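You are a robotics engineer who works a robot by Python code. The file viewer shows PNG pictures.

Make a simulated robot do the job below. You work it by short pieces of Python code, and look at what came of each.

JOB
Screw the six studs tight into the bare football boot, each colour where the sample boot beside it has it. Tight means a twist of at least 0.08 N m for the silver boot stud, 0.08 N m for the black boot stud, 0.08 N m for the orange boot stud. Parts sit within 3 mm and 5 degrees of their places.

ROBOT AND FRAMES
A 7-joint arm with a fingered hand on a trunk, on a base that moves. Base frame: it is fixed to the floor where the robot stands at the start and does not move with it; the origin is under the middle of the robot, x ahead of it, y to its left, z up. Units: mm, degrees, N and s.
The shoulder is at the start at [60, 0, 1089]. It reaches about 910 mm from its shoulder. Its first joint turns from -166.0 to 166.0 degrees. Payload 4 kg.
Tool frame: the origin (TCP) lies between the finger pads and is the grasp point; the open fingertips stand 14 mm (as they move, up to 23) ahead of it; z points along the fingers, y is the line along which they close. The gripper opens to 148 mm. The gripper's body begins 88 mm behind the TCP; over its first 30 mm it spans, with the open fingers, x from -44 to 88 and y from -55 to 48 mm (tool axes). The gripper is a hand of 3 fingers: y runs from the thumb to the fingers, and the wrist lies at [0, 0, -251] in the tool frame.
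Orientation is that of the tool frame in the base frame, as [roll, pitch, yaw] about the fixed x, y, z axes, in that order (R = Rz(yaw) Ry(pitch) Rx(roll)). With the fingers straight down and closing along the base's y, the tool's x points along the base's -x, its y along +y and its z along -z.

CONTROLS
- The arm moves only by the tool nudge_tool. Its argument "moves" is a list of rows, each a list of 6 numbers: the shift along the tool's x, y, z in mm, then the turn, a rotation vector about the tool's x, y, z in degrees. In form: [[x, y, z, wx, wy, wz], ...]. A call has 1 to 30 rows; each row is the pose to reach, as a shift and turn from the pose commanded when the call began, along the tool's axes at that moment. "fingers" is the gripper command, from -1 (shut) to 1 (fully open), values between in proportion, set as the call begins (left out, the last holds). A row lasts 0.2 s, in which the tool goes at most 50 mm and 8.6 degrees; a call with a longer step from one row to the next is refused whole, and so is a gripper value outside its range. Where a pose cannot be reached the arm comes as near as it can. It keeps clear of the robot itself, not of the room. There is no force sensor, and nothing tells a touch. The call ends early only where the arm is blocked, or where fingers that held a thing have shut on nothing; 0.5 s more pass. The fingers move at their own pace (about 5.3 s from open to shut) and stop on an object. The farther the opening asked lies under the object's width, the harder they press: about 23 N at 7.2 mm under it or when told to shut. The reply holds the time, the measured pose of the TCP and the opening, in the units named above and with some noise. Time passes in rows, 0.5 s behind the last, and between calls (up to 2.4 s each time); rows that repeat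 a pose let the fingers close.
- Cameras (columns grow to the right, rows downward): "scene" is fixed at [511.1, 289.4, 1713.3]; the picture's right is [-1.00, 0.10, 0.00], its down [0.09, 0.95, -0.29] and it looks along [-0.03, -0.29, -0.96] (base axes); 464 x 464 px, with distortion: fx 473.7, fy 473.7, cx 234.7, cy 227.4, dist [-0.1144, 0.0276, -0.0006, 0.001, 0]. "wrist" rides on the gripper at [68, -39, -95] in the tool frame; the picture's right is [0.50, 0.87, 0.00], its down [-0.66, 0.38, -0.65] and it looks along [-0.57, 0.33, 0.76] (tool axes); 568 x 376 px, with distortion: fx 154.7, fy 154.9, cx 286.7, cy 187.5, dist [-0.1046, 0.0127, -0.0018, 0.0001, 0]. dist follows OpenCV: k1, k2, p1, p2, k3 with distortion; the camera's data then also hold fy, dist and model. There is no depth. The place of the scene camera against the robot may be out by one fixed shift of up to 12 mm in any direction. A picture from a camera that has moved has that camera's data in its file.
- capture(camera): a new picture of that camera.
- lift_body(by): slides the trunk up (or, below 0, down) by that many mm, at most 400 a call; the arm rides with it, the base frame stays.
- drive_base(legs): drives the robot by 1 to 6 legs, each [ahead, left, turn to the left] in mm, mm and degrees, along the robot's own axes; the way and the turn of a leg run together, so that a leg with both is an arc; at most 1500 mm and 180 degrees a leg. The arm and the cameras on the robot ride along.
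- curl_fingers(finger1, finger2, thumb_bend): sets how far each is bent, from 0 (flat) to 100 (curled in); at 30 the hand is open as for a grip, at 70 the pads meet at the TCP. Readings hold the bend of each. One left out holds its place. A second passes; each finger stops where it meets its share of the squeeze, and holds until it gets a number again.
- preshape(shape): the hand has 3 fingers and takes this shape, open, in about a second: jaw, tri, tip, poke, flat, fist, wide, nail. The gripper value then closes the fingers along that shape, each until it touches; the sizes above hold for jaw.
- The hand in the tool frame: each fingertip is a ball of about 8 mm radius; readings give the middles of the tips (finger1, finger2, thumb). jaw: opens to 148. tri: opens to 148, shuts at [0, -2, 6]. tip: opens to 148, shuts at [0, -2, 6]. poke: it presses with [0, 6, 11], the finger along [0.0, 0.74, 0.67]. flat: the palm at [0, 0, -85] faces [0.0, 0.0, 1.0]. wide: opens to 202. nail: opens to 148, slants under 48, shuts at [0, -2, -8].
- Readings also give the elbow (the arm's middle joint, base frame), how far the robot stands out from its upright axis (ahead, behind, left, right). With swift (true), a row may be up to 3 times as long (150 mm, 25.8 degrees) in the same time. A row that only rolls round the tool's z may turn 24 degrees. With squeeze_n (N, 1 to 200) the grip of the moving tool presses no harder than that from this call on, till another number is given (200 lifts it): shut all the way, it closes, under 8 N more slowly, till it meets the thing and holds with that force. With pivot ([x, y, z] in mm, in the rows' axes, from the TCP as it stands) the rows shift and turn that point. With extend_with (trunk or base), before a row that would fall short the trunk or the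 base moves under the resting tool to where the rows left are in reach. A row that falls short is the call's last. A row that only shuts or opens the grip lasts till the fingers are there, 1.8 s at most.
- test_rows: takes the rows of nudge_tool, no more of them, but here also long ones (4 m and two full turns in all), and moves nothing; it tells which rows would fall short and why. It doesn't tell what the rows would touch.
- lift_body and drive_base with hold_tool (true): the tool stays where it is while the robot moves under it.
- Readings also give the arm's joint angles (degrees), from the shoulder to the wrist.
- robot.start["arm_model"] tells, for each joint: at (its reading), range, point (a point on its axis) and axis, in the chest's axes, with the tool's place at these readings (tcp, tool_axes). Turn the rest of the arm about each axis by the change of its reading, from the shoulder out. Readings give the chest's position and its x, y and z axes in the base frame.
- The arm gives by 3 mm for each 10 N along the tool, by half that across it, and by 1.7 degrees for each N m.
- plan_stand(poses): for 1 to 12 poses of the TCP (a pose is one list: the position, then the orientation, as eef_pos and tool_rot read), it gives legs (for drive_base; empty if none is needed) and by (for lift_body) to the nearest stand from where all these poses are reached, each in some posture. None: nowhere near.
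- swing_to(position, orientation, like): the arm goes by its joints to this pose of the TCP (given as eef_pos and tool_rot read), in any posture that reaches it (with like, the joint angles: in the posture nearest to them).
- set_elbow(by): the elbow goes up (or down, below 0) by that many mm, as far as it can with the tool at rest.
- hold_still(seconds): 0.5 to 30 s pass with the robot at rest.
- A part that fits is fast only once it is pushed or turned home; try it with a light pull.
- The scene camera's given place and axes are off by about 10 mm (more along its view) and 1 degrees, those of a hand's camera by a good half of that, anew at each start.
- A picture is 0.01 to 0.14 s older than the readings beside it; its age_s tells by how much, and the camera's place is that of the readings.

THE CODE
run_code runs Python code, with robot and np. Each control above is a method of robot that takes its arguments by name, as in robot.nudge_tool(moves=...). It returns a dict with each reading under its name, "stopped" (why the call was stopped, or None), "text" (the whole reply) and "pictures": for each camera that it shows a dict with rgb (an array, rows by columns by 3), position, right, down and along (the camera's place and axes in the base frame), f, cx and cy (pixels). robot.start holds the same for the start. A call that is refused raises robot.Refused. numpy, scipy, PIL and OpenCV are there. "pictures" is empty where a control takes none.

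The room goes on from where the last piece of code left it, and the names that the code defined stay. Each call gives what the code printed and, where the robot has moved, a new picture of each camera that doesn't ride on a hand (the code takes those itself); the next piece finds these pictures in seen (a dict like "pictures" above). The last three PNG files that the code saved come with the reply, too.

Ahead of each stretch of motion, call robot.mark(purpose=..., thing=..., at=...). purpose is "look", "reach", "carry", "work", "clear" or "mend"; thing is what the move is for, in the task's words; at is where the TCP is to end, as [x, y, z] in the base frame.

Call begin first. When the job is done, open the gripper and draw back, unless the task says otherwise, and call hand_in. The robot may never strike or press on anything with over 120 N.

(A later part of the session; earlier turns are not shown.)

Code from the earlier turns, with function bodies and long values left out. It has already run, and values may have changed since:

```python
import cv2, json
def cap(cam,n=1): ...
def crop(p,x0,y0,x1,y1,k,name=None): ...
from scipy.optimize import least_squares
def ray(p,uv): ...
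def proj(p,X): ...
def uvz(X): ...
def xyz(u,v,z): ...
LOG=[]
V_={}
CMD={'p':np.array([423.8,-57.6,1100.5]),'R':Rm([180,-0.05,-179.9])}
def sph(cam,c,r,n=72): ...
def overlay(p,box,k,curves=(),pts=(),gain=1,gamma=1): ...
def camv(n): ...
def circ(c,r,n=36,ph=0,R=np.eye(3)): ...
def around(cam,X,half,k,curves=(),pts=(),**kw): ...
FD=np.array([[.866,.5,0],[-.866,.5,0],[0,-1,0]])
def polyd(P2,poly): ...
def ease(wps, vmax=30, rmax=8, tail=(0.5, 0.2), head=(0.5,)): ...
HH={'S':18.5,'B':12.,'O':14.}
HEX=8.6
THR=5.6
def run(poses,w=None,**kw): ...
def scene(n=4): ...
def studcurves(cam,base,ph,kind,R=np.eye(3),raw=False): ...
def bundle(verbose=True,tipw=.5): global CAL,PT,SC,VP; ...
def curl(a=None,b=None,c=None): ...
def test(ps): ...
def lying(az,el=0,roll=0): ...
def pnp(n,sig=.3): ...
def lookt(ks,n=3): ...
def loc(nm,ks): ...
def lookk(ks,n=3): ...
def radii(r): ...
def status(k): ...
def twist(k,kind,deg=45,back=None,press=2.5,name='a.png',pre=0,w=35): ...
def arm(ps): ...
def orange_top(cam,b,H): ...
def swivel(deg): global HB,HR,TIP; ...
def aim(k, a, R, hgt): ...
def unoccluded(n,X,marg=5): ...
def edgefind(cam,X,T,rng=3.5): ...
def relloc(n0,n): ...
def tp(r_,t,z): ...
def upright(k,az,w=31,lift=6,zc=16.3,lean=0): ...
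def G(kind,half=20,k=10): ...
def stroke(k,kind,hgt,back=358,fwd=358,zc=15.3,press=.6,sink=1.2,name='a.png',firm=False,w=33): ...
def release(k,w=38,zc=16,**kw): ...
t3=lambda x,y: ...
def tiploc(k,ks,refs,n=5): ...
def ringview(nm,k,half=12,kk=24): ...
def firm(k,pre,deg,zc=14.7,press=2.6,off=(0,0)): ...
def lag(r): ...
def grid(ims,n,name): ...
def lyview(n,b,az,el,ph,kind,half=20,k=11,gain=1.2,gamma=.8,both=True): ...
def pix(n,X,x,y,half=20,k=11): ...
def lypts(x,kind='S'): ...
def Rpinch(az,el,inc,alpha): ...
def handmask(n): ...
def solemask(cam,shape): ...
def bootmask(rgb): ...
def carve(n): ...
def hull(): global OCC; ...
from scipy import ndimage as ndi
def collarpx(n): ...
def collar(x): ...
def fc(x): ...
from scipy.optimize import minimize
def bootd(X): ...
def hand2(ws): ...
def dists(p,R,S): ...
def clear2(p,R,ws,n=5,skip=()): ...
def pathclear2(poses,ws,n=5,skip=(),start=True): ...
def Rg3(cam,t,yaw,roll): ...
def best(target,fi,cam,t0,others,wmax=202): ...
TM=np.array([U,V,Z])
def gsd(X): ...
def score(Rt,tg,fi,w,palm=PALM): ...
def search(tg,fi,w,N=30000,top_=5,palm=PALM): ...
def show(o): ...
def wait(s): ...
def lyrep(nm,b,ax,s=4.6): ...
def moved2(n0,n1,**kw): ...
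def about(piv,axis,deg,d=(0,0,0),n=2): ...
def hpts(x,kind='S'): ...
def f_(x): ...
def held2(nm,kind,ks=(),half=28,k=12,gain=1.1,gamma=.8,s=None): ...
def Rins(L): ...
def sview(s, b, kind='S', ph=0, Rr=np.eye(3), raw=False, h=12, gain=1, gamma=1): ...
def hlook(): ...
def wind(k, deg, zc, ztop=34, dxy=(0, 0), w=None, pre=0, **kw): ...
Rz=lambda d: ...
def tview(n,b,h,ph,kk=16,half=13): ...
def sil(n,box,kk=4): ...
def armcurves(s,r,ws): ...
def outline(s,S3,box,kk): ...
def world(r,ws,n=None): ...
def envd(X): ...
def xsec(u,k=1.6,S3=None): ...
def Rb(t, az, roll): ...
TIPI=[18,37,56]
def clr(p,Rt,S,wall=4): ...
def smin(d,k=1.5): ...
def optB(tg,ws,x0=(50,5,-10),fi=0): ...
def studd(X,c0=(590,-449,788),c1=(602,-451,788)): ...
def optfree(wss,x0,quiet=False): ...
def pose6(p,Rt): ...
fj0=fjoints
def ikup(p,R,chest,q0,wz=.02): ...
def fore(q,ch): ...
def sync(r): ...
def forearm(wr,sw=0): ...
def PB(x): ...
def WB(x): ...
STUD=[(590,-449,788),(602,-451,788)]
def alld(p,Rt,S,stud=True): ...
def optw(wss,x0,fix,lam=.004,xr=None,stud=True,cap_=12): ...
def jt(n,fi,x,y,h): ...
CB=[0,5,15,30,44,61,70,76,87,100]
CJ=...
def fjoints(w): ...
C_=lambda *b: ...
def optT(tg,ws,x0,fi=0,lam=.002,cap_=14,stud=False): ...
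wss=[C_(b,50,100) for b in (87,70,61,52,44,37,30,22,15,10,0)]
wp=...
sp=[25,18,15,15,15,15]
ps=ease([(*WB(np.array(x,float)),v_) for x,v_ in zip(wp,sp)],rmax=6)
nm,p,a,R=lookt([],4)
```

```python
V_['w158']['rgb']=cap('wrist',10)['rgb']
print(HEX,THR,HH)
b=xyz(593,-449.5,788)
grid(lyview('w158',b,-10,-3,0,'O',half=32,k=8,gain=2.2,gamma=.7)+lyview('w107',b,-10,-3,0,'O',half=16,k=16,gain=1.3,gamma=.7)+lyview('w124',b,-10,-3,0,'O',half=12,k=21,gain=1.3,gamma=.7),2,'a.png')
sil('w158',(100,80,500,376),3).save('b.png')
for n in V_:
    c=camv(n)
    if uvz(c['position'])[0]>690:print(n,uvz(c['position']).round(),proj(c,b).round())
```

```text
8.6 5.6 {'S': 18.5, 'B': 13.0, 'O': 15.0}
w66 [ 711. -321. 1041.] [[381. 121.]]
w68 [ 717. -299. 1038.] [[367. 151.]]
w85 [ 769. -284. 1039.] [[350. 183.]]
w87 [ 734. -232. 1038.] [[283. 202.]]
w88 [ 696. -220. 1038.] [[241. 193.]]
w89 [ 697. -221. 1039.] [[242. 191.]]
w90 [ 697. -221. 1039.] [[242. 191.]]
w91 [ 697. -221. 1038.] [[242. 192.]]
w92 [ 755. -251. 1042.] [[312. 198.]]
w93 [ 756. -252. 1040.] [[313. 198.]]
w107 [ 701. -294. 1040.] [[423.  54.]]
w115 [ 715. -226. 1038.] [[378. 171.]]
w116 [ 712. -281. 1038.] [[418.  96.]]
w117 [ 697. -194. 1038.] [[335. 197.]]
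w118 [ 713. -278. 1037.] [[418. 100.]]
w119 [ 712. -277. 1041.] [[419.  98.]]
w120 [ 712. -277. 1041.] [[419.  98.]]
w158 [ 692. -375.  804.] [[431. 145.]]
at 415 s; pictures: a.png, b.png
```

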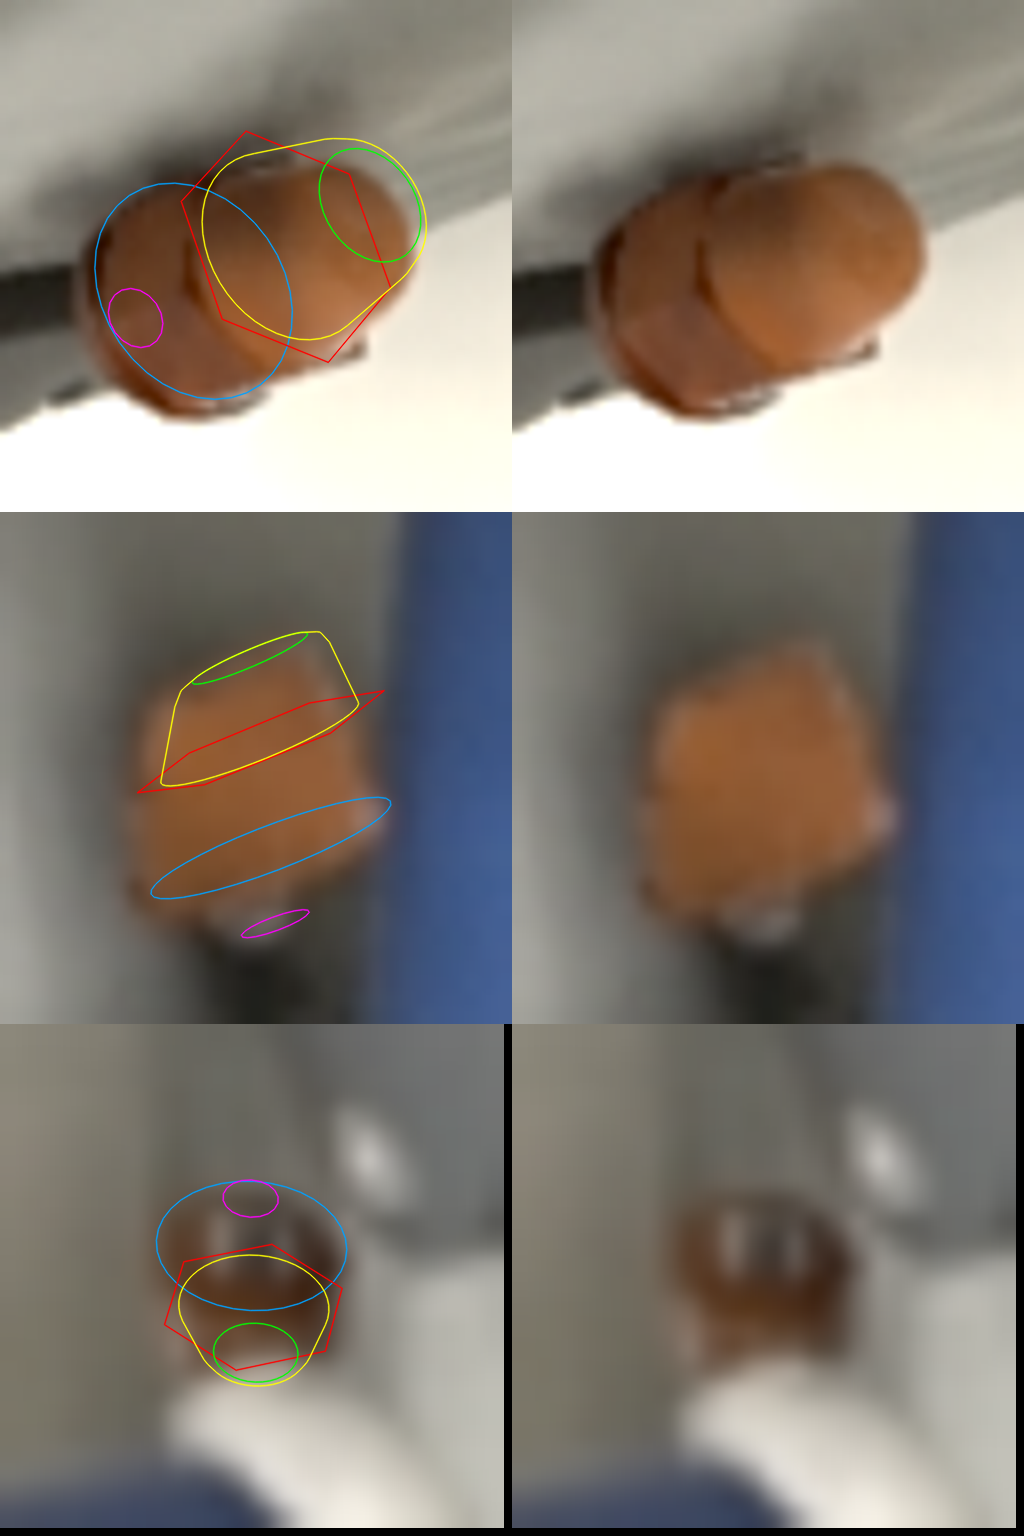

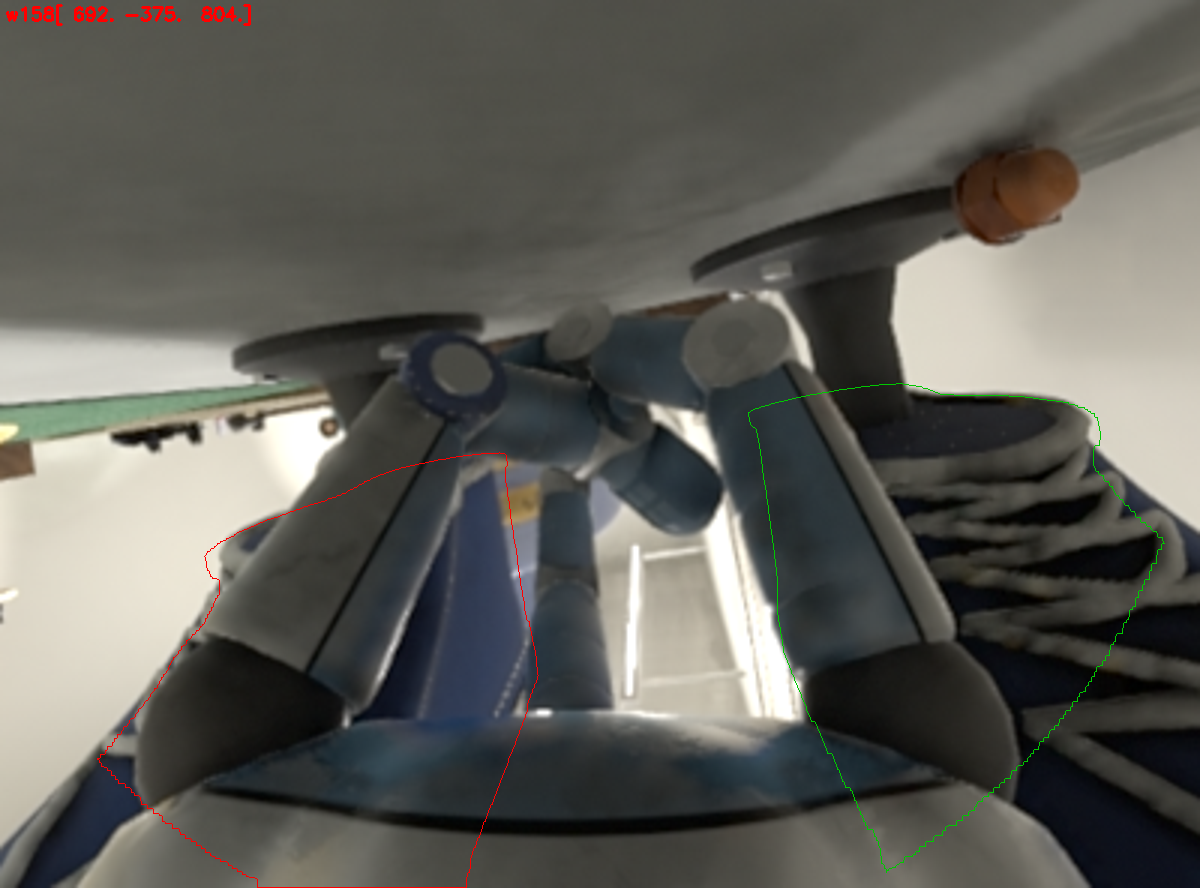

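```python
ST0=np.array([592.3,-448.5,788.3,-10.]);STP=ST0.copy()
def studd(X,*_):
    ax=np.array([np.cos(np.radians(STP[3])),np.sin(np.radians(STP[3])),0]);d=X-STP[:3];s=d@ax;r_=np.linalg.norm(d-s[:,None]*ax,axis=1)
    return polyd(np.c_[s,r_],np.array([(-5,-2.5),(0,-2.5),(0,-8.7),(8.6,-8.7),(15,-5.2),(15,5.2),(8.6,8.7),(0,8.7),(0,2.5),(-5,2.5)]))
def rep(x,wss):
    p_,Rt=PB(x);print('    tips',[(p_+Rt@hand2(w)[18,:3]).round().tolist() for w in wss],'stud',min((studd(p_+hand2(w)[:,:3]@Rt.T)-hand2(w)[:,3]).min() for w in wss).round(1))
for bs in ((87,70,61,52,44,37),(87,70,61,52,44,37,30),(37,30,22,15,10,0),(30,22,15,10,0),(87,70,61,52,44,37,30,22,15,10,0)):
    wss=[C_(b,45,100) for b in bs];print(bs)
    for x0 in ([655,-354,866,46,0,-34],[676,-354,872,37,-5,-38]):
        x=optw(wss,x0,[],lam=.002);rep(x,[wss[0],wss[len(wss)//2],wss[-1]])
```

```text
(87, 70, 61, 52, 44, 37)
[ 659.7 -354.7  866.3   44.5    1.7  -30.5] 6.5 tcp [ 590. -357.  795.] [(2.2, 'sample stand', 'f1 3.0'), (3.7, 'table', 'f1 3.0'), (9.0, 'sample', 'palm z-112')]
    tips [[604.0, -342.0, 810.0], [586.0, -397.0, 790.0], [587.0, -427.0, 791.0]] stud 5.9
[ 660.5 -354.7  866.4   44.1    1.8  -31.1] 5.8 tcp [ 591. -357.  795.] [(2.2, 'table', 'f1 3.0'), (5.2, 'sample stand', 'f1 3.0'), (9.0, 'sample', 'palm z-112')]
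    tips [[605.0, -342.0, 809.0], [587.0, -397.0, 790.0], [588.0, -427.0, 791.0]] stud 5.6
(87, 70, 61, 52, 44, 37, 30)
[ 656.1 -353.5  868.    47.6    0.1  -29.1] 5.4 tcp [ 582. -354.  801.] [(0.6, 'sample stand', 'f1 3.0'), (7.9, 'sample', 'f1 1.3'), (8.4, 'table', 'f1 3.0')]
    tips [[598.0, -340.0, 815.0], [578.0, -394.0, 795.0], [580.0, -440.0, 797.0]] stud 3.3
[ 676.4 -354.8  873.6   35.7    5.3  -33.8] 4.8 tcp [ 618. -360.  792.] [(0.7, 'table', 'f1 3.0'), (7.5, 'sample', 'palm z-112'), (7.9, 'bare', 'palm z-136')]
    tips [[630.0, -345.0, 809.0], [616.0, -401.0, 788.0], [619.0, -446.0, 792.0]] stud 3.2
(37, 30, 22, 15, 10, 0)
[ 650.6 -353.3  857.9   53.3    4.8  -30.9] 3.9 tcp [ 571. -360.  798.] [(0.0, 'sample stand', 'f1 3.0'), (6.7, 'sample', 'f1 1.2'), (7.6, 'bare', 'palm z-165')]
    tips [[571.0, -431.0, 795.0], [582.0, -459.0, 802.0], [588.0, -469.0, 807.0]] stud 2.2
[ 682.8 -354.8  869.8   31.9    6.1  -43.3] 5.6 tcp [ 630. -360.  785.] [(1.1, 'table', 'f1 3.0'), (8.2, 'sample', 'palm z-112'), (8.6, 'bare', 'palm z-150')]
    tips [[621.0, -430.0, 788.0], [623.0, -459.0, 801.0], [627.0, -469.0, 808.0]] stud 11.1
(30, 22, 15, 10, 0)
[ 651.2 -352.6  856.3   52.5    4.2  -32.3] 4.0 tcp [ 572. -358.  796.] [(0.5, 'sample stand', 'f1 3.0'), (6.7, 'sample', 'f1 1.2'), (8.0, 'bare', 'palm z-180')]
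    tips [[573.0, -444.0, 796.0], [580.0, -458.0, 801.0], [587.0, -468.0, 806.0]] stud 2.1
[ 685.6 -354.5  867.7   30.     4.9  -46.2] 6.6 tcp [ 636. -359.  781.] [(2.3, 'table', 'f1 3.0'), (9.3, 'sample', 'palm z-112'), (9.5, 'bare', 'palm z-150')]
    tips [[620.0, -443.0, 790.0], [622.0, -456.0, 799.0], [624.0, -466.0, 807.0]] stud 4.3
(87, 70, 61, 52, 44, 37, 30, 22, 15, 10, 0)
[ 653.6 -351.7  863.9   50.5    0.7  -28.9] 3.6 tcp [ 576. -353.  800.] [(-0.5, 'sample stand', 'f1 3.0'), (7.1, 'table', 'f1 3.0'), (7.5, 'bare', 'palm z-165')]
    tips [[592.0, -338.0, 814.0], [574.0, -423.0, 795.0], [588.0, -462.0, 806.0]] stud 5.6
[ 676.4 -354.8  873.4   35.6    5.1  -33.8] 4.6 tcp [ 618. -360.  792.] [(0.5, 'table', 'f1 3.0'), (7.5, 'sample', 'palm z-112'), (7.9, 'bare', 'palm z-136')]
    tips [[630.0, -345.0, 809.0], [617.0, -431.0, 790.0], [629.0, -469.0, 806.0]] stud 9.6
at 415 s; pictures: none, as the robot has not moved
```

```python
xO=np.array([677,-354.2,877,35.3,4.5,-34.5]);wss=[C_(b,45,100) for b in (87,70,61,52,44,37,30,22,15,10,0)];rep(xO,wss);print([clear2(*WB(xO),w,2) for w in wss[::2]])
ps=ease([(*WB(np.array([660,-354.2,866,42.5,1,-29.])),15),(*WB(xO),15)],rmax=5)
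print(len(ps),pathclear2(ps,C_(87,45,100)));arm(ps);assert test(ps)
robot.mark(purpose='reach',thing='orange boot stud',at=list(ps[-1][0]))
r=run(ps)
r=curl(0,None,None)
def lk(n=6):
    LOG[-1].setdefault('cmd',(CMD['p'].copy(),CMD['R'].copy()));nm,p,a,R=lookt([],n);print('tips',[uvz(a+R@np.array(t)).round(1).tolist() for t in p['r']['fingertips']]);return nm
r=wait(1.5);nm=lk();overlay(V_[nm],(140,80,520,330),3,gain=2,gamma=.7).save('a.png')
```

```text
tips [[631.0, -344.0, 812.0], [617.0, -367.0, 792.0], [616.0, -383.0, 792.0], [616.0, -399.0, 791.0], [616.0, -414.0, 791.0], [617.0, -429.0, 794.0], [618.0, -445.0, 796.0], [621.0, -452.0, 800.0], [623.0, -458.0, 804.0], [626.0, -463.0, 807.0], [628.0, -468.0, 810.0]] stud 3.4
[[(5.7, 'sample', 'palm z-112'), (5.9, 'bare', 'palm z-124')], [(4.3, 'table', 'f1 3.0'), (5.7, 'sample', 'palm z-112')], [(4.1, 'table', 'f1 3.0'), (5.7, 'sample', 'palm z-112')], [(5.7, 'sample', 'palm z-112'), (5.9, 'bare', 'palm z-124')], [(5.7, 'sample', 'palm z-112'), (5.9, 'bare', 'palm z-124')], [(5.7, 'sample', 'palm z-112'), (5.9, 'bare', 'palm z-124')]]
7 [(5.7, 'sample', 'palm z-112', 6), (5.9, 'bare', 'palm z-124', 6), (11.6, 'back wall', 'palm z-251', 6), (14.0, 'table', 'cam', 0), (17.7, 'studs', 'palm z-165', 5)]
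4 [-33.  79. -23.  55.  11.  84. 127.] 0.0 elbow [ 519. -230. 1172.] wrist [ 763. -349.  993.]
6 [-34.  78. -24.  56.  11.  82. 128.] 0.0 elbow [ 519. -228. 1178.] wrist [ 764. -347. 1000.]
every row is in reach
fingertips at the last pose, as now bent (base frame): [[709.0, 122.0, 812.0], [659.0, 98.0, 816.0], [721.0, 98.0, 846.0]]
t 417.1 uvz [ 619.98 -360.2   794.7 ] rot [147.3, 14.6, -26.2] w 28.6 q [-33.5, 78.3, -23.6, 55.2, 11.0, 82.7, 128.3] stop None
   meas-cmd [ 0.59 -1.47 -0.69] fk-cmd [ 0.52 -0.51 -1.05] [ 0.06  0.23 -0.21] tips [[-11.5, -6.7, -22.3], [-47.2, 26.6, 6.7], [0.0, 26.2, -45.3]] chest [200.8, -31.9, 1138.8]
t 418.4 uvz [ 619.98 -360.2   794.7 ] rot [147.3, 14.6, -26.1] w 28.7 q [-33.5, 78.2, -23.6, 55.2, 11.0, 82.7, 128.2] stop None
   tips [[7.2, 4.1, -2.7], [-47.2, 26.6, 6.7], [-0.3, 27.1, -37.7]] r [8.3, 54.2, 27.1] [73.0, 45.0, 100.0]
t 419.9 uvz [ 620.04 -360.12  794.8 ] rot [147.3, 14.6, -26.1] w 47.2 q [-33.5, 78.2, -23.6, 55.2, 11.0, 82.7, 128.2] stop None
   tips [[41.8, 23.4, 7.7], [-47.2, 26.6, 6.7], [-0.3, 27.1, -37.7]] [48.0, 45.0, 100.0]
w159 tips [[617.0, -407.5, 790.2], [578.1, -331.3, 815.0], [623.1, -370.6, 839.7]]
at 420 s; pictures: scene, a.png
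```

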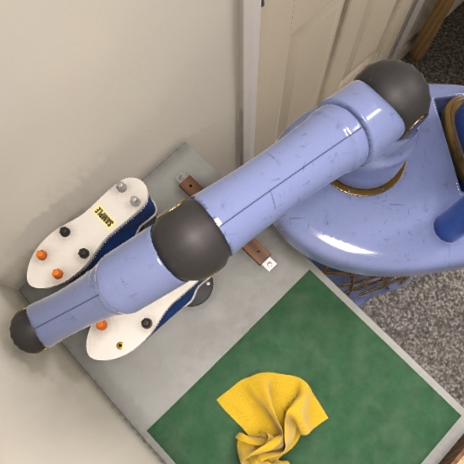

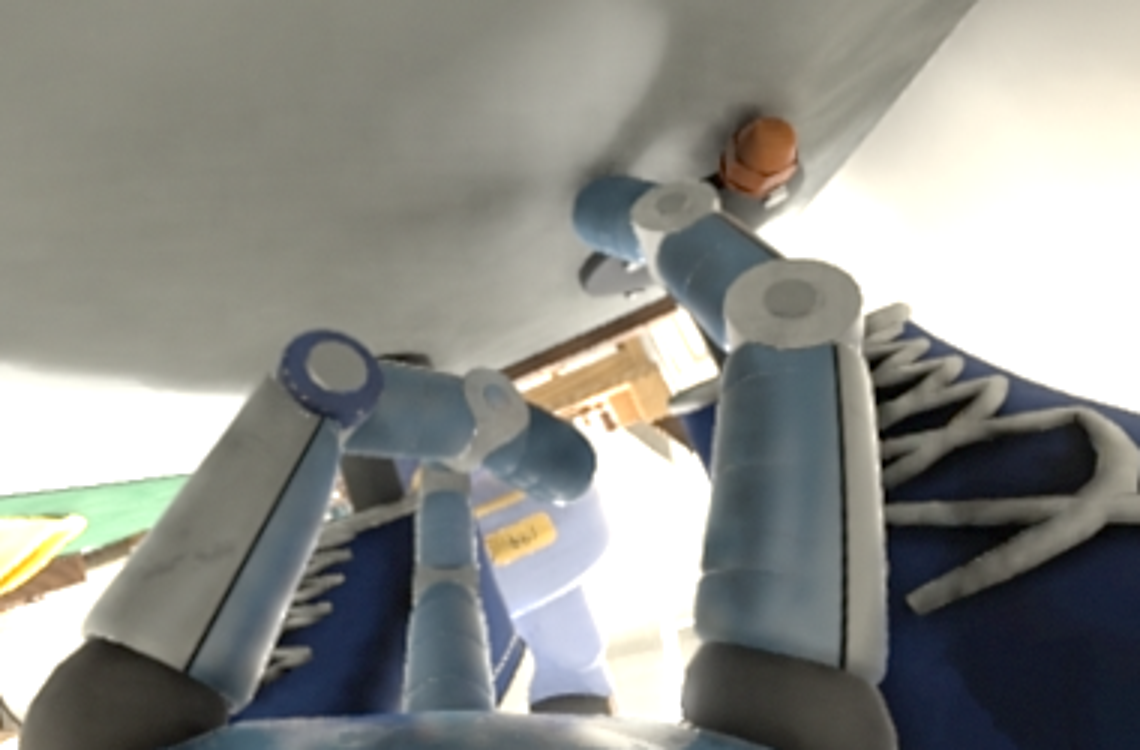

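```python
def opts3(b,Rl,ph):
    a=Rl[:,2];return np.vstack([circ(b,8.7,36,0,Rl),circ(b+a*.9,8.7,36,0,Rl),circ(b+a*HEX,8.75,6,ph+30,Rl)]+[circ(b+a*z,r_,36,0,Rl) for z,r_ in((13.7,5.4),(14.6,4.9),(15,4))])
def ohull(cam,b,Rl,ph): return cv2.convexHull(proj(cam,opts3(b,Rl,ph)).astype(np.float32))[:,0].astype(float)
def ohull(cam,b,Rl,ph):
    q=proj(cam,opts3(b,Rl,ph));return q[cv2.convexHull(q.astype(np.float32),returnPoints=False)[:,0]]
def oedge(n,X,half=26,kk=4,thr=.17,ws=None,grow=1.5):
    cam=camv(n);c=proj(cam,X)[0].round().astype(int);im=cam['rgb'][c[1]-half:c[1]+half,c[0]-half:c[0]+half].astype(np.float32);im=cv2.resize(im,None,fx=kk,fy=kk,interpolation=cv2.INTER_CUBIC)
    ch=im[...,0]-im[...,1]*1.03;m=(ch/(im.sum(2)+15)>thr*.8);lab,_=ndi.label(m);sz=np.bincount(lab.ravel());sz[0]=0;m=lab==sz.argmax()
    core=ndi.binary_erosion(m,iterations=2*kk);lev=ndi.gaussian_filter(ch*core,2*kk)/np.maximum(ndi.gaussian_filter(core*1.,2*kk),1e-9)
    m=(ch>.5*lev)&ndi.binary_dilation(m,iterations=2*kk)&(lev>0)|core
    ct=max(cv2.findContours(m.astype(np.uint8),cv2.RETR_EXTERNAL,cv2.CHAIN_APPROX_NONE)[0],key=len)[::3,0];q=(ct+.5)/kk-.5+c-half
    a,R=VP[n];S=handnow(V_[n]['r'])[:57];o=cam['position'];D=np.array([ray(cam,t)[1] for t in q]);Cn=a+S[:,:3]@R.T-o
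    keep=(np.linalg.norm(np.cross(D[:,None],Cn[None]),axis=2)-S[:,3]).min(1)>grow
    return q[keep]
def handnow(r):
    ws=[]
    for i,t in enumerate(r['fingertips']):
        T=np.array([np.array(t)@FD[i],t[2]]);bs=np.arange(0,100.1,.5);ws.append(('c',bs[np.argmin([np.linalg.norm(fjoints(('c',b))[3]-T) for b in bs])]))
    return hand2(ws)
def ofit(ns,x0=None,ph=30,el=-4,name='a.png',sd=(8,8,.5,25),half=26):
    global STP
    x0=np.array(STP if x0 is None else x0,float);E={n:oedge(n,xyz(*x0[:3])+6*lying(x0[3])[:,2],half) for n in ns}
    def f(x): return np.r_[np.concatenate([polyd(E[n],ohull(camv(n),xyz(*x[:3]),lying(x[3],el),ph))/.5*min(1,(30/len(E[n]))**.5) for n in ns]),(x-[x0[0],x0[1],788.5,x0[3]])/sd]
    s=min((least_squares(f,x0+[0,0,0,d],loss='soft_l1',diff_step=None) for d in(0,-25,25)),key=lambda s:s.cost);x=s.x;STP=x.copy();C=np.sqrt(np.diag(np.linalg.inv(s.jac.T@s.jac)))
    print('stud flange',x.round(1),'+-',C.round(1),'cost',round(s.cost,1),'hex mid',(x[:3]+4.8*uvz(lying(x[3])[:,2])).round(1));ims=[]
    for n in ns:
        b=xyz(*x[:3]);Rl=lying(x[3],el);cam=camv(n);a,R=VP[n];cs=studcurves(cam,b,ph,'O',Rl,raw=True)+[(proj(cam,sph(cam,a+R@np.array(t),8)),(255,255,255)) for t in V_[n]['r']['fingertips']]
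        ims+=[around(cam,b+6*Rl[:,2],32,9,cs,E[n][::2],gain=2.2,gamma=.7),around(cam,b+6*Rl[:,2],32,9,gain=2.2,gamma=.7)]
    grid(ims,2,name);return x
ofit(['w158']);ofit(['w159']);ofit(['w158','w159'])
```

```text
stud flange [ 591.1 -448.8  789.1  -16.5] +- [0.6 0.7 0.1 3.6] cost 22.9 hex mid [ 595.7 -450.2  789.1]
stud flange [ 590.5 -447.7  788.4  -17.2] +- [1.  0.4 0.4 3.1] cost 20.8 hex mid [ 595.1 -449.2  788.4]
stud flange [ 593.1 -447.   789.3  -16.2] +- [0.3 0.4 0.1 2.4] cost 58.8 hex mid [ 597.8 -448.3  789.3]
at 420 s; pictures: a.png
```

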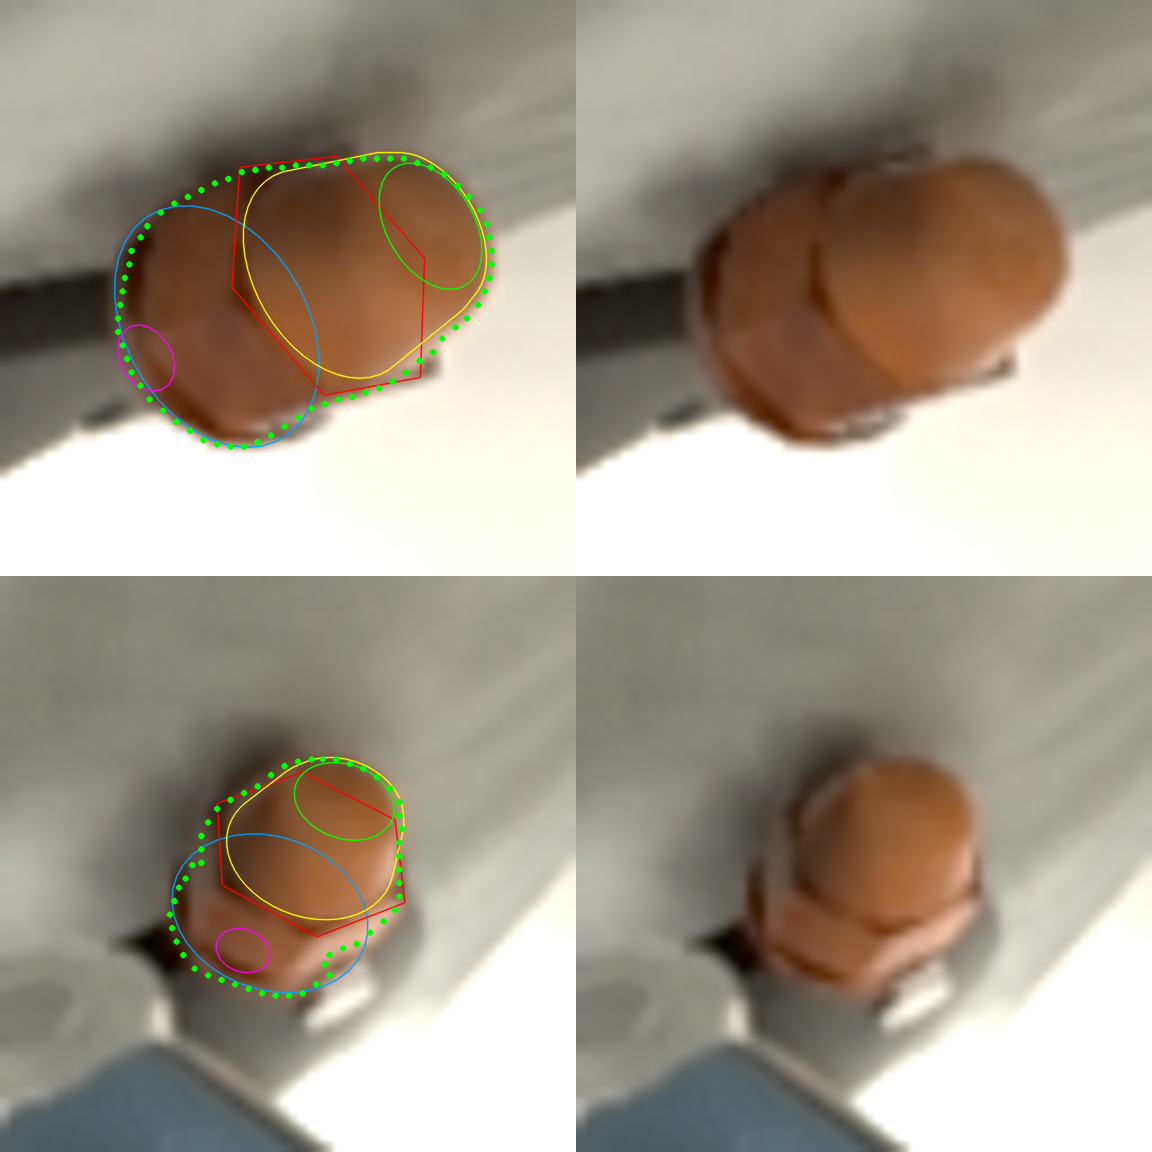

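```python
STP=np.array([592.5,-447.5,788.3,-14.])
fa0=forearm
def forearm(wr,sw=20): return fa0(wr,sw)
print(forearm(np.array([764,-347,1000.]))[-1]*2-[764,-347,1000],uvz(LOG[-1]['elbow']))
for b in (30,22,15):
    for tg in [(618,-471,797),(596,-469,791.5)]:
        x=optT(tg,C_(b,45,100),(46,10,-32));rep(x,[C_(bb,45,100) for bb in (b,30,37,44,52)])
```

```text
[ 516.12 -235.28 1178.77] [ 516.28 -227.92 1172.4 ]
(618, -471, 797) [30, 45, 100] [ 672.1 -364.   859.    41.2   19.8  -46.7] wrist [ 766. -330.  973.] fore 20.6 [(7.9, 'bare', 'palm z-180'), (8.0, 'sample', 'palm z-112'), (8.3, 'table', 'th 1.0'), (11.7, 'back wall', 'palm z-251'), (16.2, 'studs', 'palm z-180')]
    tips [[618.0, -471.0, 797.0], [618.0, -471.0, 797.0], [615.0, -456.0, 793.0], [612.0, -442.0, 788.0], [611.0, -427.0, 786.0]] stud -2.7
(596, -469, 791.5) [30, 45, 100] [ 655.  -364.7  853.5   48.7   15.   -35.9] wrist [ 765. -335.  953.] fore 7.7 [(4.2, 'table', 'f1 3.0'), (7.4, 'sample', 'palm z-96'), (8.6, 'bare', 'palm z-180'), (15.4, 'back wall', 'palm z-251'), (18.3, 'studs', 'palm z-200')]
    tips [[596.0, -469.0, 792.0], [596.0, -469.0, 792.0], [592.0, -454.0, 789.0], [587.0, -439.0, 786.0], [585.0, -425.0, 786.0]] stud -11.5
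(618, -471, 797) [22, 45, 100] [ 670.9 -361.9  859.7   40.    15.4  -43. ] wrist [ 764. -336.  975.] fore 21.7 [(8.5, 'bare', 'palm z-165'), (8.8, 'sample', 'palm z-112'), (8.9, 'table', 'th 1.0'), (12.6, 'back wall', 'palm z-251'), (17.0, 'studs', 'palm z-180')]
    tips [[618.0, -471.0, 797.0], [614.0, -464.0, 792.0], [612.0, -449.0, 789.0], [609.0, -435.0, 785.0], [608.0, -420.0, 784.0]] stud -4.1
(596, -469, 791.5) [22, 45, 100] [ 653.5 -362.2  854.1   48.9   11.3  -32.2] wrist [ 765. -340.  953.] fore 9.3 [(4.2, 'table', 'f1 3.0'), (8.8, 'sample', 'palm z-96'), (9.7, 'bare', 'palm z-180'), (15.3, 'back wall', 'palm z-251'), (18.5, 'sample stand', 'f1 3.0')]
    tips [[596.0, -469.0, 792.0], [591.0, -462.0, 788.0], [587.0, -447.0, 787.0], [583.0, -432.0, 785.0], [581.0, -418.0, 785.0]] stud -10.8
(618, -471, 797) [15, 45, 100] [ 670.5 -360.   860.5   38.7   11.4  -40.1] wrist [ 763. -341.  978.] fore 22.7 [(9.4, 'bare', 'palm z-165'), (9.6, 'sample', 'palm z-112'), (9.7, 'table', 'th 1.0'), (13.5, 'back wall', 'palm z-251'), (18.2, 'studs', 'palm z-180')]
    tips [[618.0, -471.0, 797.0], [612.0, -458.0, 789.0], [610.0, -443.0, 786.0], [608.0, -428.0, 782.0], [607.0, -413.0, 781.0]] stud -4.7
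(596, -469, 791.5) [15, 45, 100] [ 652.6 -360.1  855.2   48.3    8.   -29.9] wrist [ 764. -344.  956.] fore 12.5 [(4.2, 'table', 'f1 3.0'), (9.8, 'sample', 'palm z-112'), (10.3, 'bare', 'palm z-180'), (16.2, 'back wall', 'palm z-251'), (18.5, 'sample stand', 'f1 3.0')]
    tips [[596.0, -469.0, 792.0], [588.0, -456.0, 786.0], [584.0, -441.0, 785.0], [580.0, -426.0, 783.0], [579.0, -411.0, 784.0]] stud -12.3
at 420 s; pictures: none, as the robot has not moved
```

```python
r=curl(30,None,None);r=wait(.5);nm=lk()
def tipx(tg,o,tip):
    Rt=Rb(*o);p=np.array(tg)-Rt@tip;return TM.T@p,TM.T@Rt
def studpath(ps,S): return [round(float((studd(uvz(p+S[:,:3]@R.T))-S[:,3]).min()),1) for p,R in ps]
T1=np.array(r['fingertips'][0]);print(T1,hand2(C_(30,45,100))[18])
wp=[((622,-459,798),(37,13,-41)),((616,-472,796),(42,19,-45)),((604,-472,793),(46.5,17.5,-40)),((596,-469,792),(48.7,15,-36))]
ps=ease([(*tipx(a_,o,T1),8) for a_,o in wp],rmax=4);ws=C_(30,45,100)
print(len(ps),pathclear2(ps,ws),studpath(ps,hand2(ws)));arm(ps)
overlay(V_[nm],(140,80,520,330),3,gain=2,gamma=.7).save('a.png')
```

```text
t 421.2 uvz [ 620.04 -360.12  794.7 ] rot [147.3, 14.6, -26.1] w 63.3 q [-33.5, 78.2, -23.6, 55.2, 11.0, 82.7, 128.2] stop None
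   tips [[62.4, 35.1, 6.5], [-47.2, 26.6, 6.7], [0.4, 27.3, -40.1]] r [71.6, 54.2, 27.3] [36.0, 45.0, 100.0]
t 421.7 uvz [ 620.04 -360.12  794.7 ] rot [147.3, 14.6, -26.1] w 67.4 q [-33.5, 78.2, -23.6, 55.2, 11.0, 82.7, 128.2] stop None
   tips [[66.1, 38.0, 7.2], [-47.2, 26.6, 6.7], [0.1, 27.9, -41.6]] [33.0, 45.0, 100.0]
w160 tips [[617.2, -435.9, 792.0], [578.1, -331.4, 815.0], [624.9, -371.2, 843.1]]
[66.1 38.   7.2] [74.48 43.    4.    8.3 ]
11 [(-4.1, 'sample', 'palm z-112', 3), (6.5, 'bare', 'palm z-124', 0), (7.7, 'table', 'f1 3.0', 10), (7.9, 'back wall', 'palm z-251', 4), (18.1, 'studs', 'palm z-165', 0)] [4.0, 7.3, 12.1, 16.7, 18.4, 20.7, 19.0, 15.7, 12.0, 9.9, 9.1]
4 [-35.  81. -27.  53.   6.  83. 128.] 0.0 elbow [ 521. -224. 1159.] wrist [ 768. -345.  986.]
9 [-34.  85. -27.  49.   3.  90. 123.] 0.0 elbow [ 521. -227. 1133.] wrist [ 769. -344.  957.]
10 [-34.  86. -27.  49.   3.  91. 122.] 0.0 elbow [ 521. -228. 1132.] wrist [ 769. -344.  956.]
at 422 s; pictures: scene, a.png
```

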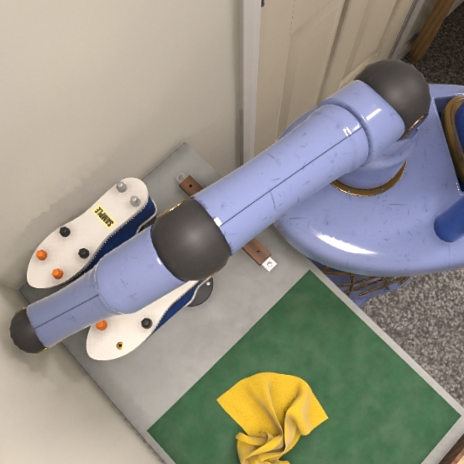

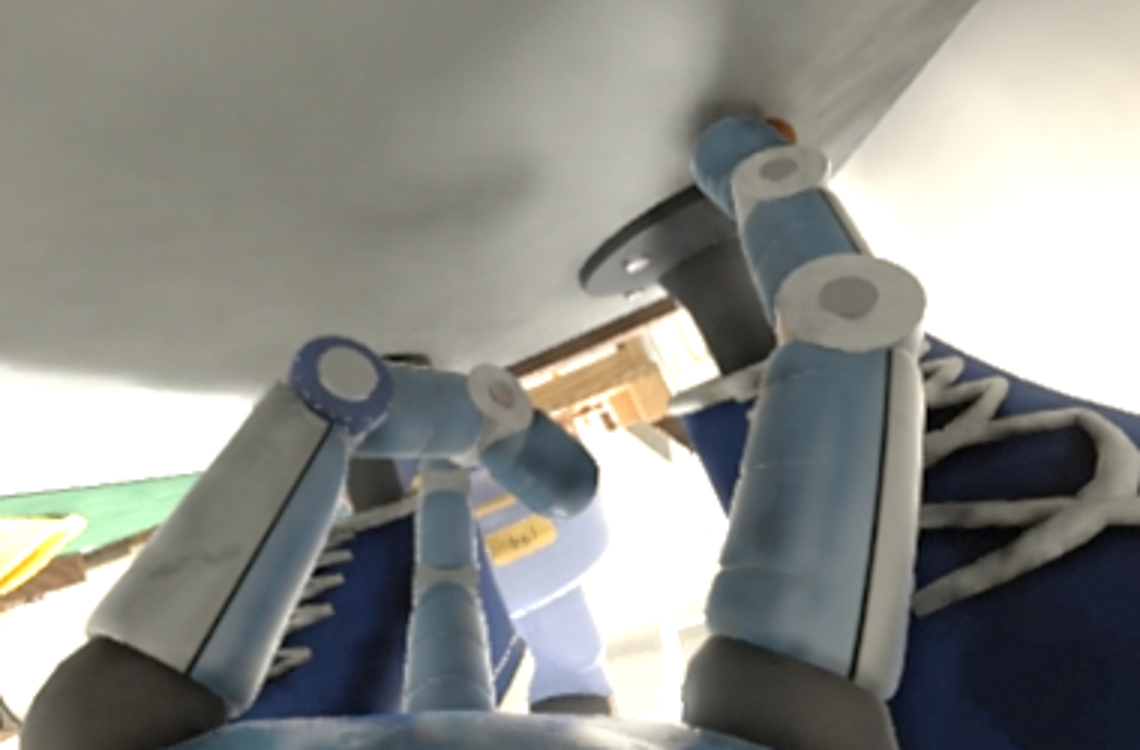

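```python
r=curl(20,None,None);r=wait(.5);nm=lk()
T1=np.array(r['fingertips'][0]);print(T1)
overlay(V_[nm],(140,60,520,310),3,gain=2,gamma=.7).save('a.png')
```

```text
t 423.0 uvz [ 619.98 -360.2   794.7 ] rot [147.3, 14.6, -26.1] w 79.6 q [-33.5, 78.2, -23.6, 55.2, 11.0, 82.7, 128.2] stop None
   tips [[80.4, 47.8, -0.1], [-47.2, 26.6, 6.7], [-0.8, 25.8, -44.3]] r [93.5, 54.2, 25.8] [20.0, 45.0, 100.0]
t 423.5 uvz [ 620.04 -360.12  794.7 ] rot [147.3, 14.6, -26.1] w 80.1 q [-33.5, 78.2, -23.6, 55.2, 11.0, 82.7, 128.2] stop None
   tips [[80.4, 47.8, -0.1], [-47.2, 26.6, 6.7], [0.5, 25.4, -45.4]] [20.0, 45.0, 100.0]
w161 tips [[620.6, -452.8, 799.5], [578.1, -331.4, 815.0], [629.1, -370.2, 844.8]]
[80.4 47.8 -0.1]
at 423 s; pictures: scene, a.png
```

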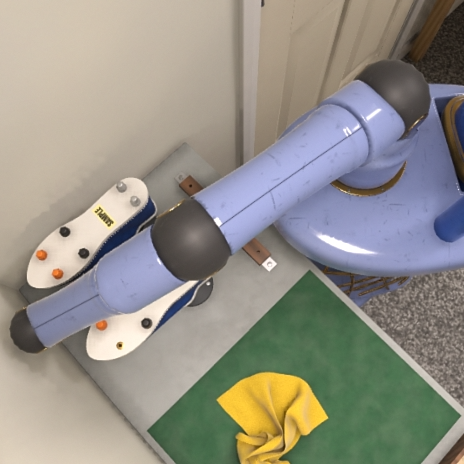

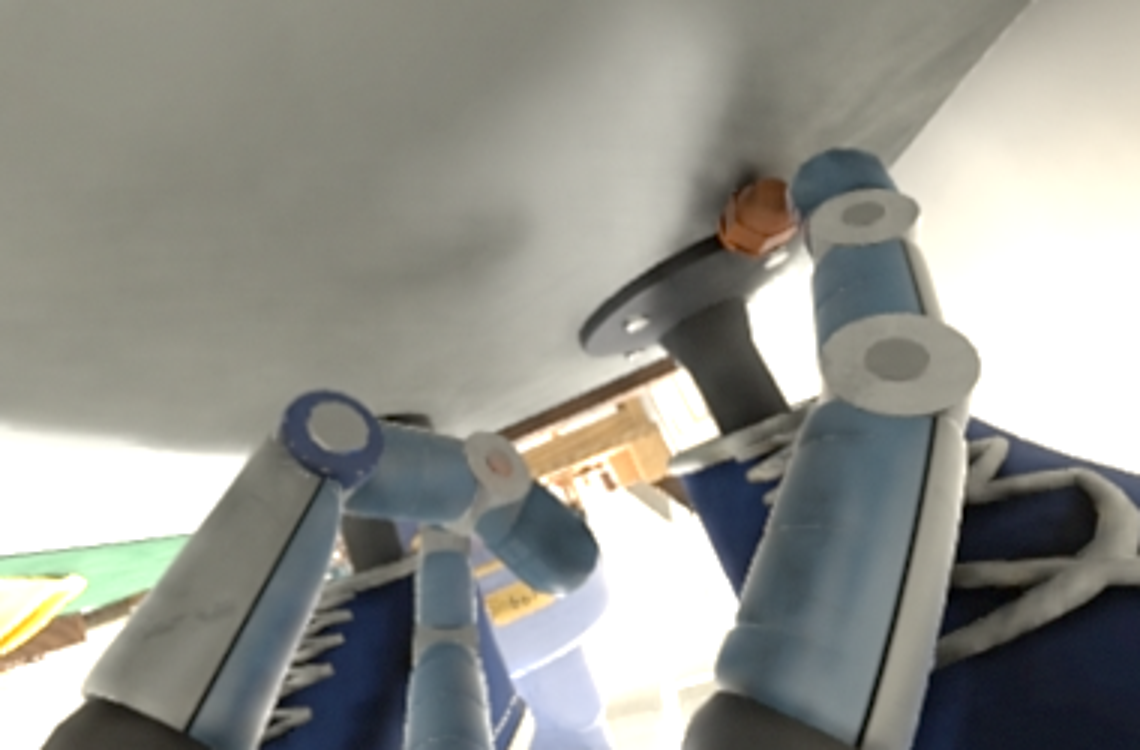

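```python
T1=np.array([81,46.8,-.1]);ws=C_(22,45,100)
wp=[((617,-467,798),(39,13,-41)),((606,-471,794),(44.5,13.5,-37.5)),((596,-468.5,791.5),(48.9,11.2,-32))]
ps=ease([(*tipx(a_,o,T1),8) for a_,o in wp],rmax=4)
pc=pathclear2(ps,ws);sp=studpath(ps,hand2(ws));print(len(ps),pc,sp);arm(ps);assert pc[0][0]>3 and min(sp)>1.5 and test(ps)
robot.mark(purpose='reach',thing='orange boot stud',at=list(ps[-1][0]))
r=run(ps);nm=lk();ofit([nm],el=0,name='b.png')
overlay(V_[nm],(140,60,520,310),3,gain=2,gamma=.7).save('a.png');crop(scene(),0,200,200,400,5,'c.png')
```

```text
9 [(4.5, 'table', 'f1 3.0', 8), (5.7, 'sample', 'palm z-112', 0), (6.6, 'bare', 'palm z-124', 0), (11.7, 'back wall', 'palm z-251', 0), (17.1, 'studs', 'palm z-180', 3)] [6.8, 7.2, 8.6, 8.0, 6.3, 4.2, 0.8, -0.9, -1.6]
4 [-35.  82. -26.  54.   6.  85. 126.] 0.0 elbow [ 521. -221. 1153.] wrist [ 764. -338.  970.]
8 [-34.  85. -25.  51.   4.  91. 122.] 0.0 elbow [ 521. -226. 1137.] wrist [ 765. -340.  954.]
Traceback (most recent call last):
  File "code235", line 4, in <module>
    pc=pathclear2(ps,ws);sp=studpath(ps,hand2(ws));print(len(ps),pc,sp);arm(ps);assert pc[0][0]>3 and min(sp)>1.5 and test(ps)
                                                                                       ^^^^^^^^^^^^^^^^^^^^^^^^^^^^^^^^^^^^^^^
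AssertionError
at 423 s; pictures: none, as the robot has not moved
```

```python
def ssurf(x=None):
    x=STP if x is None else x;Rl=TM@lying(x[3]);pts=[]
    cr=np.array([(8.83*np.cos(t),8.83*np.sin(t)) for t in np.radians(np.arange(0,361,60))]);hx=np.vstack([np.linspace(a,b,18,endpoint=False) for a,b in zip(cr[:-1],cr[1:])])
    for s_ in np.linspace(0,8.6,18):pts.append(np.c_[hx,np.full(len(hx),s_)])
    t=np.radians(np.arange(0,360,4))
    for s_ in np.linspace(8.6,15,14):r_=np.interp(s_,[8.6,15],[7,5]);pts.append(np.c_[r_*np.cos(t),r_*np.sin(t),np.full(len(t),s_)])
    L=np.vstack(pts);return L,x[:3]+L@Rl.T
def contact(tg,o,b,az=90,fi=0):
    L,W=ssurf();J=fjoints(('c',b));Rt=Rb(*o);dl=Rt@np.r_[(J[2,0]-J[3,0])*FD[fi][:2],J[2,1]-J[3,1]];dl/=np.linalg.norm(dl);dv=np.array([np.cos(np.radians(az)),np.sin(np.radians(az)),0])
    for m in np.arange(-12,15,.1):
        T=np.array(tg)+m*dv;t=np.clip((W-T)@dl,0,22);d=W-T-t[:,None]*dl;dd=np.linalg.norm(d,axis=1);j=dd.argmin()
        if dd[j]<8.3:break
    com=STP[:3]+5.8*uvz(lying(STP[3])[:,2]);e=com-W[j];print(tg,'touch after %.1f'%m,'stud pt',L[j].round(1),'link %.1f'%t[j],'normal',(d[j]/dd[j]).round(2),'az to CoM %.0f'%np.degrees(np.arctan2(e[1],e[0])))
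for u_ in (589,591,593,595,597):contact((u_,-470,790.5),(48.9,11.2,-32),22)
```

```text
(589, -470, 790.5) touch after -2.2 stud pt [-4.4  7.6  8.6] link 20.3 normal [-0.06  0.7  -0.71] az to CoM 108
(591, -470, 790.5) touch after -1.8 stud pt [-4.4  7.6  8.6] link 19.0 normal [-0.21  0.75 -0.62] az to CoM 108
(593, -470, 790.5) touch after -1.0 stud pt [-4.4  7.6  8.6] link 17.4 normal [-0.35  0.78 -0.51] az to CoM 108
(595, -470, 790.5) touch after -0.0 stud pt [-4.4  7.6  8.6] link 15.6 normal [-0.47  0.79 -0.4 ] az to CoM 108
(597, -470, 790.5) touch after 1.2 stud pt [-4.3  4.1 12. ] link 13.3 normal [-0.15  0.73 -0.66] az to CoM 132
at 423 s; pictures: none, as the robot has not moved
```

```python
for u_ in (596,598,599,600,601,603):contact((u_,-470,790.5),(46.5,11.5,-33),22)
for u_ in (593,595,597):contact((u_,-470,795),(46.5,11.5,-35),22)
for b,o0 in ((22,(44,5,-25)),(30,(44,10,-28)),(37,(44,18,-35))):
    x=optT((597,-467,793),C_(b,45,100),o0,lam=.05)
    for u_ in (594,596,598):contact((u_,-467,793),x[3:],b)
```

```text
(596, -470, 790.5) touch after 0.6 stud pt [-4.4  7.6  8.6] link 14.7 normal [-0.5   0.78 -0.37] az to CoM 108
(598, -470, 790.5) touch after 1.6 stud pt [-4.2  4.  12.5] link 12.6 normal [-0.13  0.74 -0.66] az to CoM 134
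(599, -470, 790.5) touch after 1.8 stud pt [-3.9  3.8 13.5] link 12.3 normal [-0.11  0.73 -0.67] az to CoM 139
(600, -470, 790.5) touch after 1.9 stud pt [-3.8  3.7 14. ] link 11.9 normal [-0.15  0.74 -0.65] az to CoM 141
(601, -470, 790.5) touch after 2.1 stud pt [-3.6  3.5 15. ] link 11.7 normal [-0.13  0.74 -0.66] az to CoM 145
(603, -470, 790.5) touch after 2.6 stud pt [-3.8  3.2 15. ] link 10.0 normal [-0.27  0.77 -0.57] az to CoM 143
(593, -470, 795) touch after 2.9 stud pt [-4.4  7.6  8.6] link 12.4 normal [-0.    0.68 -0.74] az to CoM 108
(595, -470, 795) touch after 3.1 stud pt [-4.4  7.6  8.6] link 11.2 normal [-0.16  0.74 -0.65] az to CoM 108
(597, -470, 795) touch after 3.7 stud pt [-4.4  7.6  8.6] link 9.7 normal [-0.31  0.78 -0.55] az to CoM 108
(597, -467, 793) [22, 45, 100] [ 655.2 -361.2  856.7   48.9   10.5  -31.4] wrist [ 767. -341.  956.] fore 12.0 [(5.7, 'table', 'f1 3.0'), (8.6, 'sample', 'palm z-112'), (9.7, 'bare', 'palm z-180'), (13.4, 'back wall', 'palm z-251'), (18.8, 'sample stand', 'f1 3.0')]
(594, -467, 793) touch after -1.7 stud pt [-4.4  7.6  8.6] link 13.9 normal [-0.25  0.77 -0.59] az to CoM 108
(596, -467, 793) touch after -0.9 stud pt [-4.4  7.6  8.6] link 12.3 normal [-0.38  0.79 -0.48] az to CoM 108
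(598, -467, 793) touch after 0.2 stud pt [-4.7  7.2  8.6] link 10.1 normal [-0.48  0.79 -0.38] az to CoM 107
(597, -467, 793) [30, 45, 100] [ 656.5 -363.4  855.7   49.5   14.3  -34.3] wrist [ 768. -335.  954.] fore 8.7 [(5.7, 'table', 'f1 3.0'), (7.6, 'sample', 'palm z-104'), (8.8, 'bare', 'palm z-180'), (12.5, 'back wall', 'palm z-251'), (18.8, 'sample stand', 'f1 3.0')]
(594, -467, 793) touch after -1.1 stud pt [-4.4  7.6  8.6] link 13.3 normal [-0.24  0.8  -0.55] az to CoM 108
(596, -467, 793) touch after -0.3 stud pt [-4.4  7.6  8.6] link 11.6 normal [-0.37  0.82 -0.44] az to CoM 108
(598, -467, 793) touch after 0.7 stud pt [-5.2  6.4  8.6] link 8.6 normal [-0.42  0.82 -0.39] az to CoM 105
(597, -467, 793) [37, 45, 100] [ 657.9 -371.6  851.3   49.8   19.7  -40.8] wrist [ 767. -333.  949.] fore 3.7 [(3.0, 'sample', 'palm z-96'), (4.5, 'table', 'th 1.0'), (10.5, 'bare', 'palm z-225'), (13.1, 'back wall', 'palm z-251'), (18.8, 'sample stand', 'f1 3.0')]
(594, -467, 793) touch after 1.5 stud pt [-5.2  6.4  8.6] link 9.3 normal [-0.08  0.87 -0.49] az to CoM 105
(596, -467, 793) touch after 1.7 stud pt [-6.1  4.7  8.6] link 6.2 normal [-0.1   0.88 -0.47] az to CoM 101
(598, -467, 793) touch after 1.9 stud pt [-7.4  2.5  8.6] link 2.8 normal [-0.1   0.88 -0.47] az to CoM 97
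at 423 s; pictures: none, as the robot has not moved
```

```python
xa=optT((595.5,-473,791.5),ws,(48.9,12,-32));xb=optT((592.3,-455.5,791.5),ws,(49,4,-28))
wp=[((617,-468,798),(39,13.5,-41)),((606,-474,794),(44.5,15,-38)),((595.5,-473,791.5),xa[3:])]
ps=ease([(*tipx(a_,o,T1),8) for a_,o in wp]+[(*tipx((592.3,-455.5,791.5),xb[3:],T1),3.5)],rmax=4)
pc=pathclear2(ps,ws);sp=studpath(ps,hand2(ws));print(len(ps),pc,sp);arm(ps);assert pc[0][0]>3 and test(ps)
robot.mark(purpose='work',thing='orange boot stud',at=list(ps[-1][0]))
r=run(ps);nm=lk();ofit([nm],STP+[-2.5,14,0,5],el=0,name='b.png')
overlay(V_[nm],(140,60,520,310),3,gain=2,gamma=.7).save('a.png');crop(scene(),0,200,200,400,5,'c.png')
```

```text
(595.5, -473, 791.5) [22, 45, 100] [ 650.5 -364.2  852.9   48.5   13.3  -33.7] wrist [ 761. -338.  953.] fore 7.7 [(4.2, 'table', 'f1 3.0'), (6.8, 'sample', 'palm z-96'), (8.4, 'bare', 'palm z-180'), (17.9, 'studs', 'palm z-200'), (19.5, 'back wall', 'palm z-251')]
(592.3, -455.5, 791.5) [22, 45, 100] [ 658.7 -357.3  859.2   44.3    4.   -33.1] wrist [ 764. -350.  967.] fore 21.8 [(4.2, 'table', 'f1 3.0'), (9.8, 'sample stand', 'f1 3.0'), (10.3, 'bare', 'palm z-165'), (10.4, 'sample', 'palm z-112'), (14.6, 'back wall', 'palm z-251')]
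15 [(4.5, 'table', 'f1 3.0', 7), (5.7, 'sample', 'palm z-112', 0), (6.7, 'bare', 'palm z-124', 0), (10.2, 'sample stand', 'f1 3.0', 14), (11.7, 'back wall', 'palm z-251', 0)] [6.9, 7.5, 9.4, 8.9, 7.6, 5.5, 2.1, 0.0, -1.8, -3.6, -5.3, -6.9, -8.3, -9.2, -9.6]
4 [-36.  82. -26.  55.   5.  84. 126.] 0.0 elbow [ 522. -219. 1154.] wrist [ 761. -337.  968.]
9 [-34.  84. -25.  52.   6.  89. 124.] 0.0 elbow [ 521. -227. 1143.] wrist [ 763. -343.  959.]
14 [-33.  83. -24.  52.   9.  90. 128.] 0.0 elbow [ 520. -232. 1148.] wrist [ 764. -350.  967.]
every row is in reach
fingertips at the last pose, as now bent (base frame): [[747.0, 9.0, 791.0], [640.0, 78.0, 815.0], [706.0, 82.0, 836.0]]
t 427.0 uvz [ 587.73 -363.89  788.2 ] rot [138.7, 18.7, -27.7] w 79.7 q [-32.7, 83.6, -24.3, 50.4, 8.7, 90.7, 127.3] stop None
   meas-cmd [-1.61 -1.82  0.27] fk-cmd [-0.15 -2.61 -0.98] [0.11 0.5  0.17] tips [[80.4, 47.8, -0.1], [-47.2, 26.6, 6.7], [0.0, 26.6, -43.7]] chest [200.9, -31.9, 1138.8]
w162 tips [[591.2, -457.6, 791.6], [550.0, -336.9, 814.4], [603.5, -375.3, 835.0]]
stud flange [ 590.8 -436.4  788.9  -18.8] +- [1.  0.4 0.2 4.6] cost 24.8 hex mid [ 595.4 -438.   788.9]
at 427 s; pictures: scene, b.png, a.png, c.png
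```

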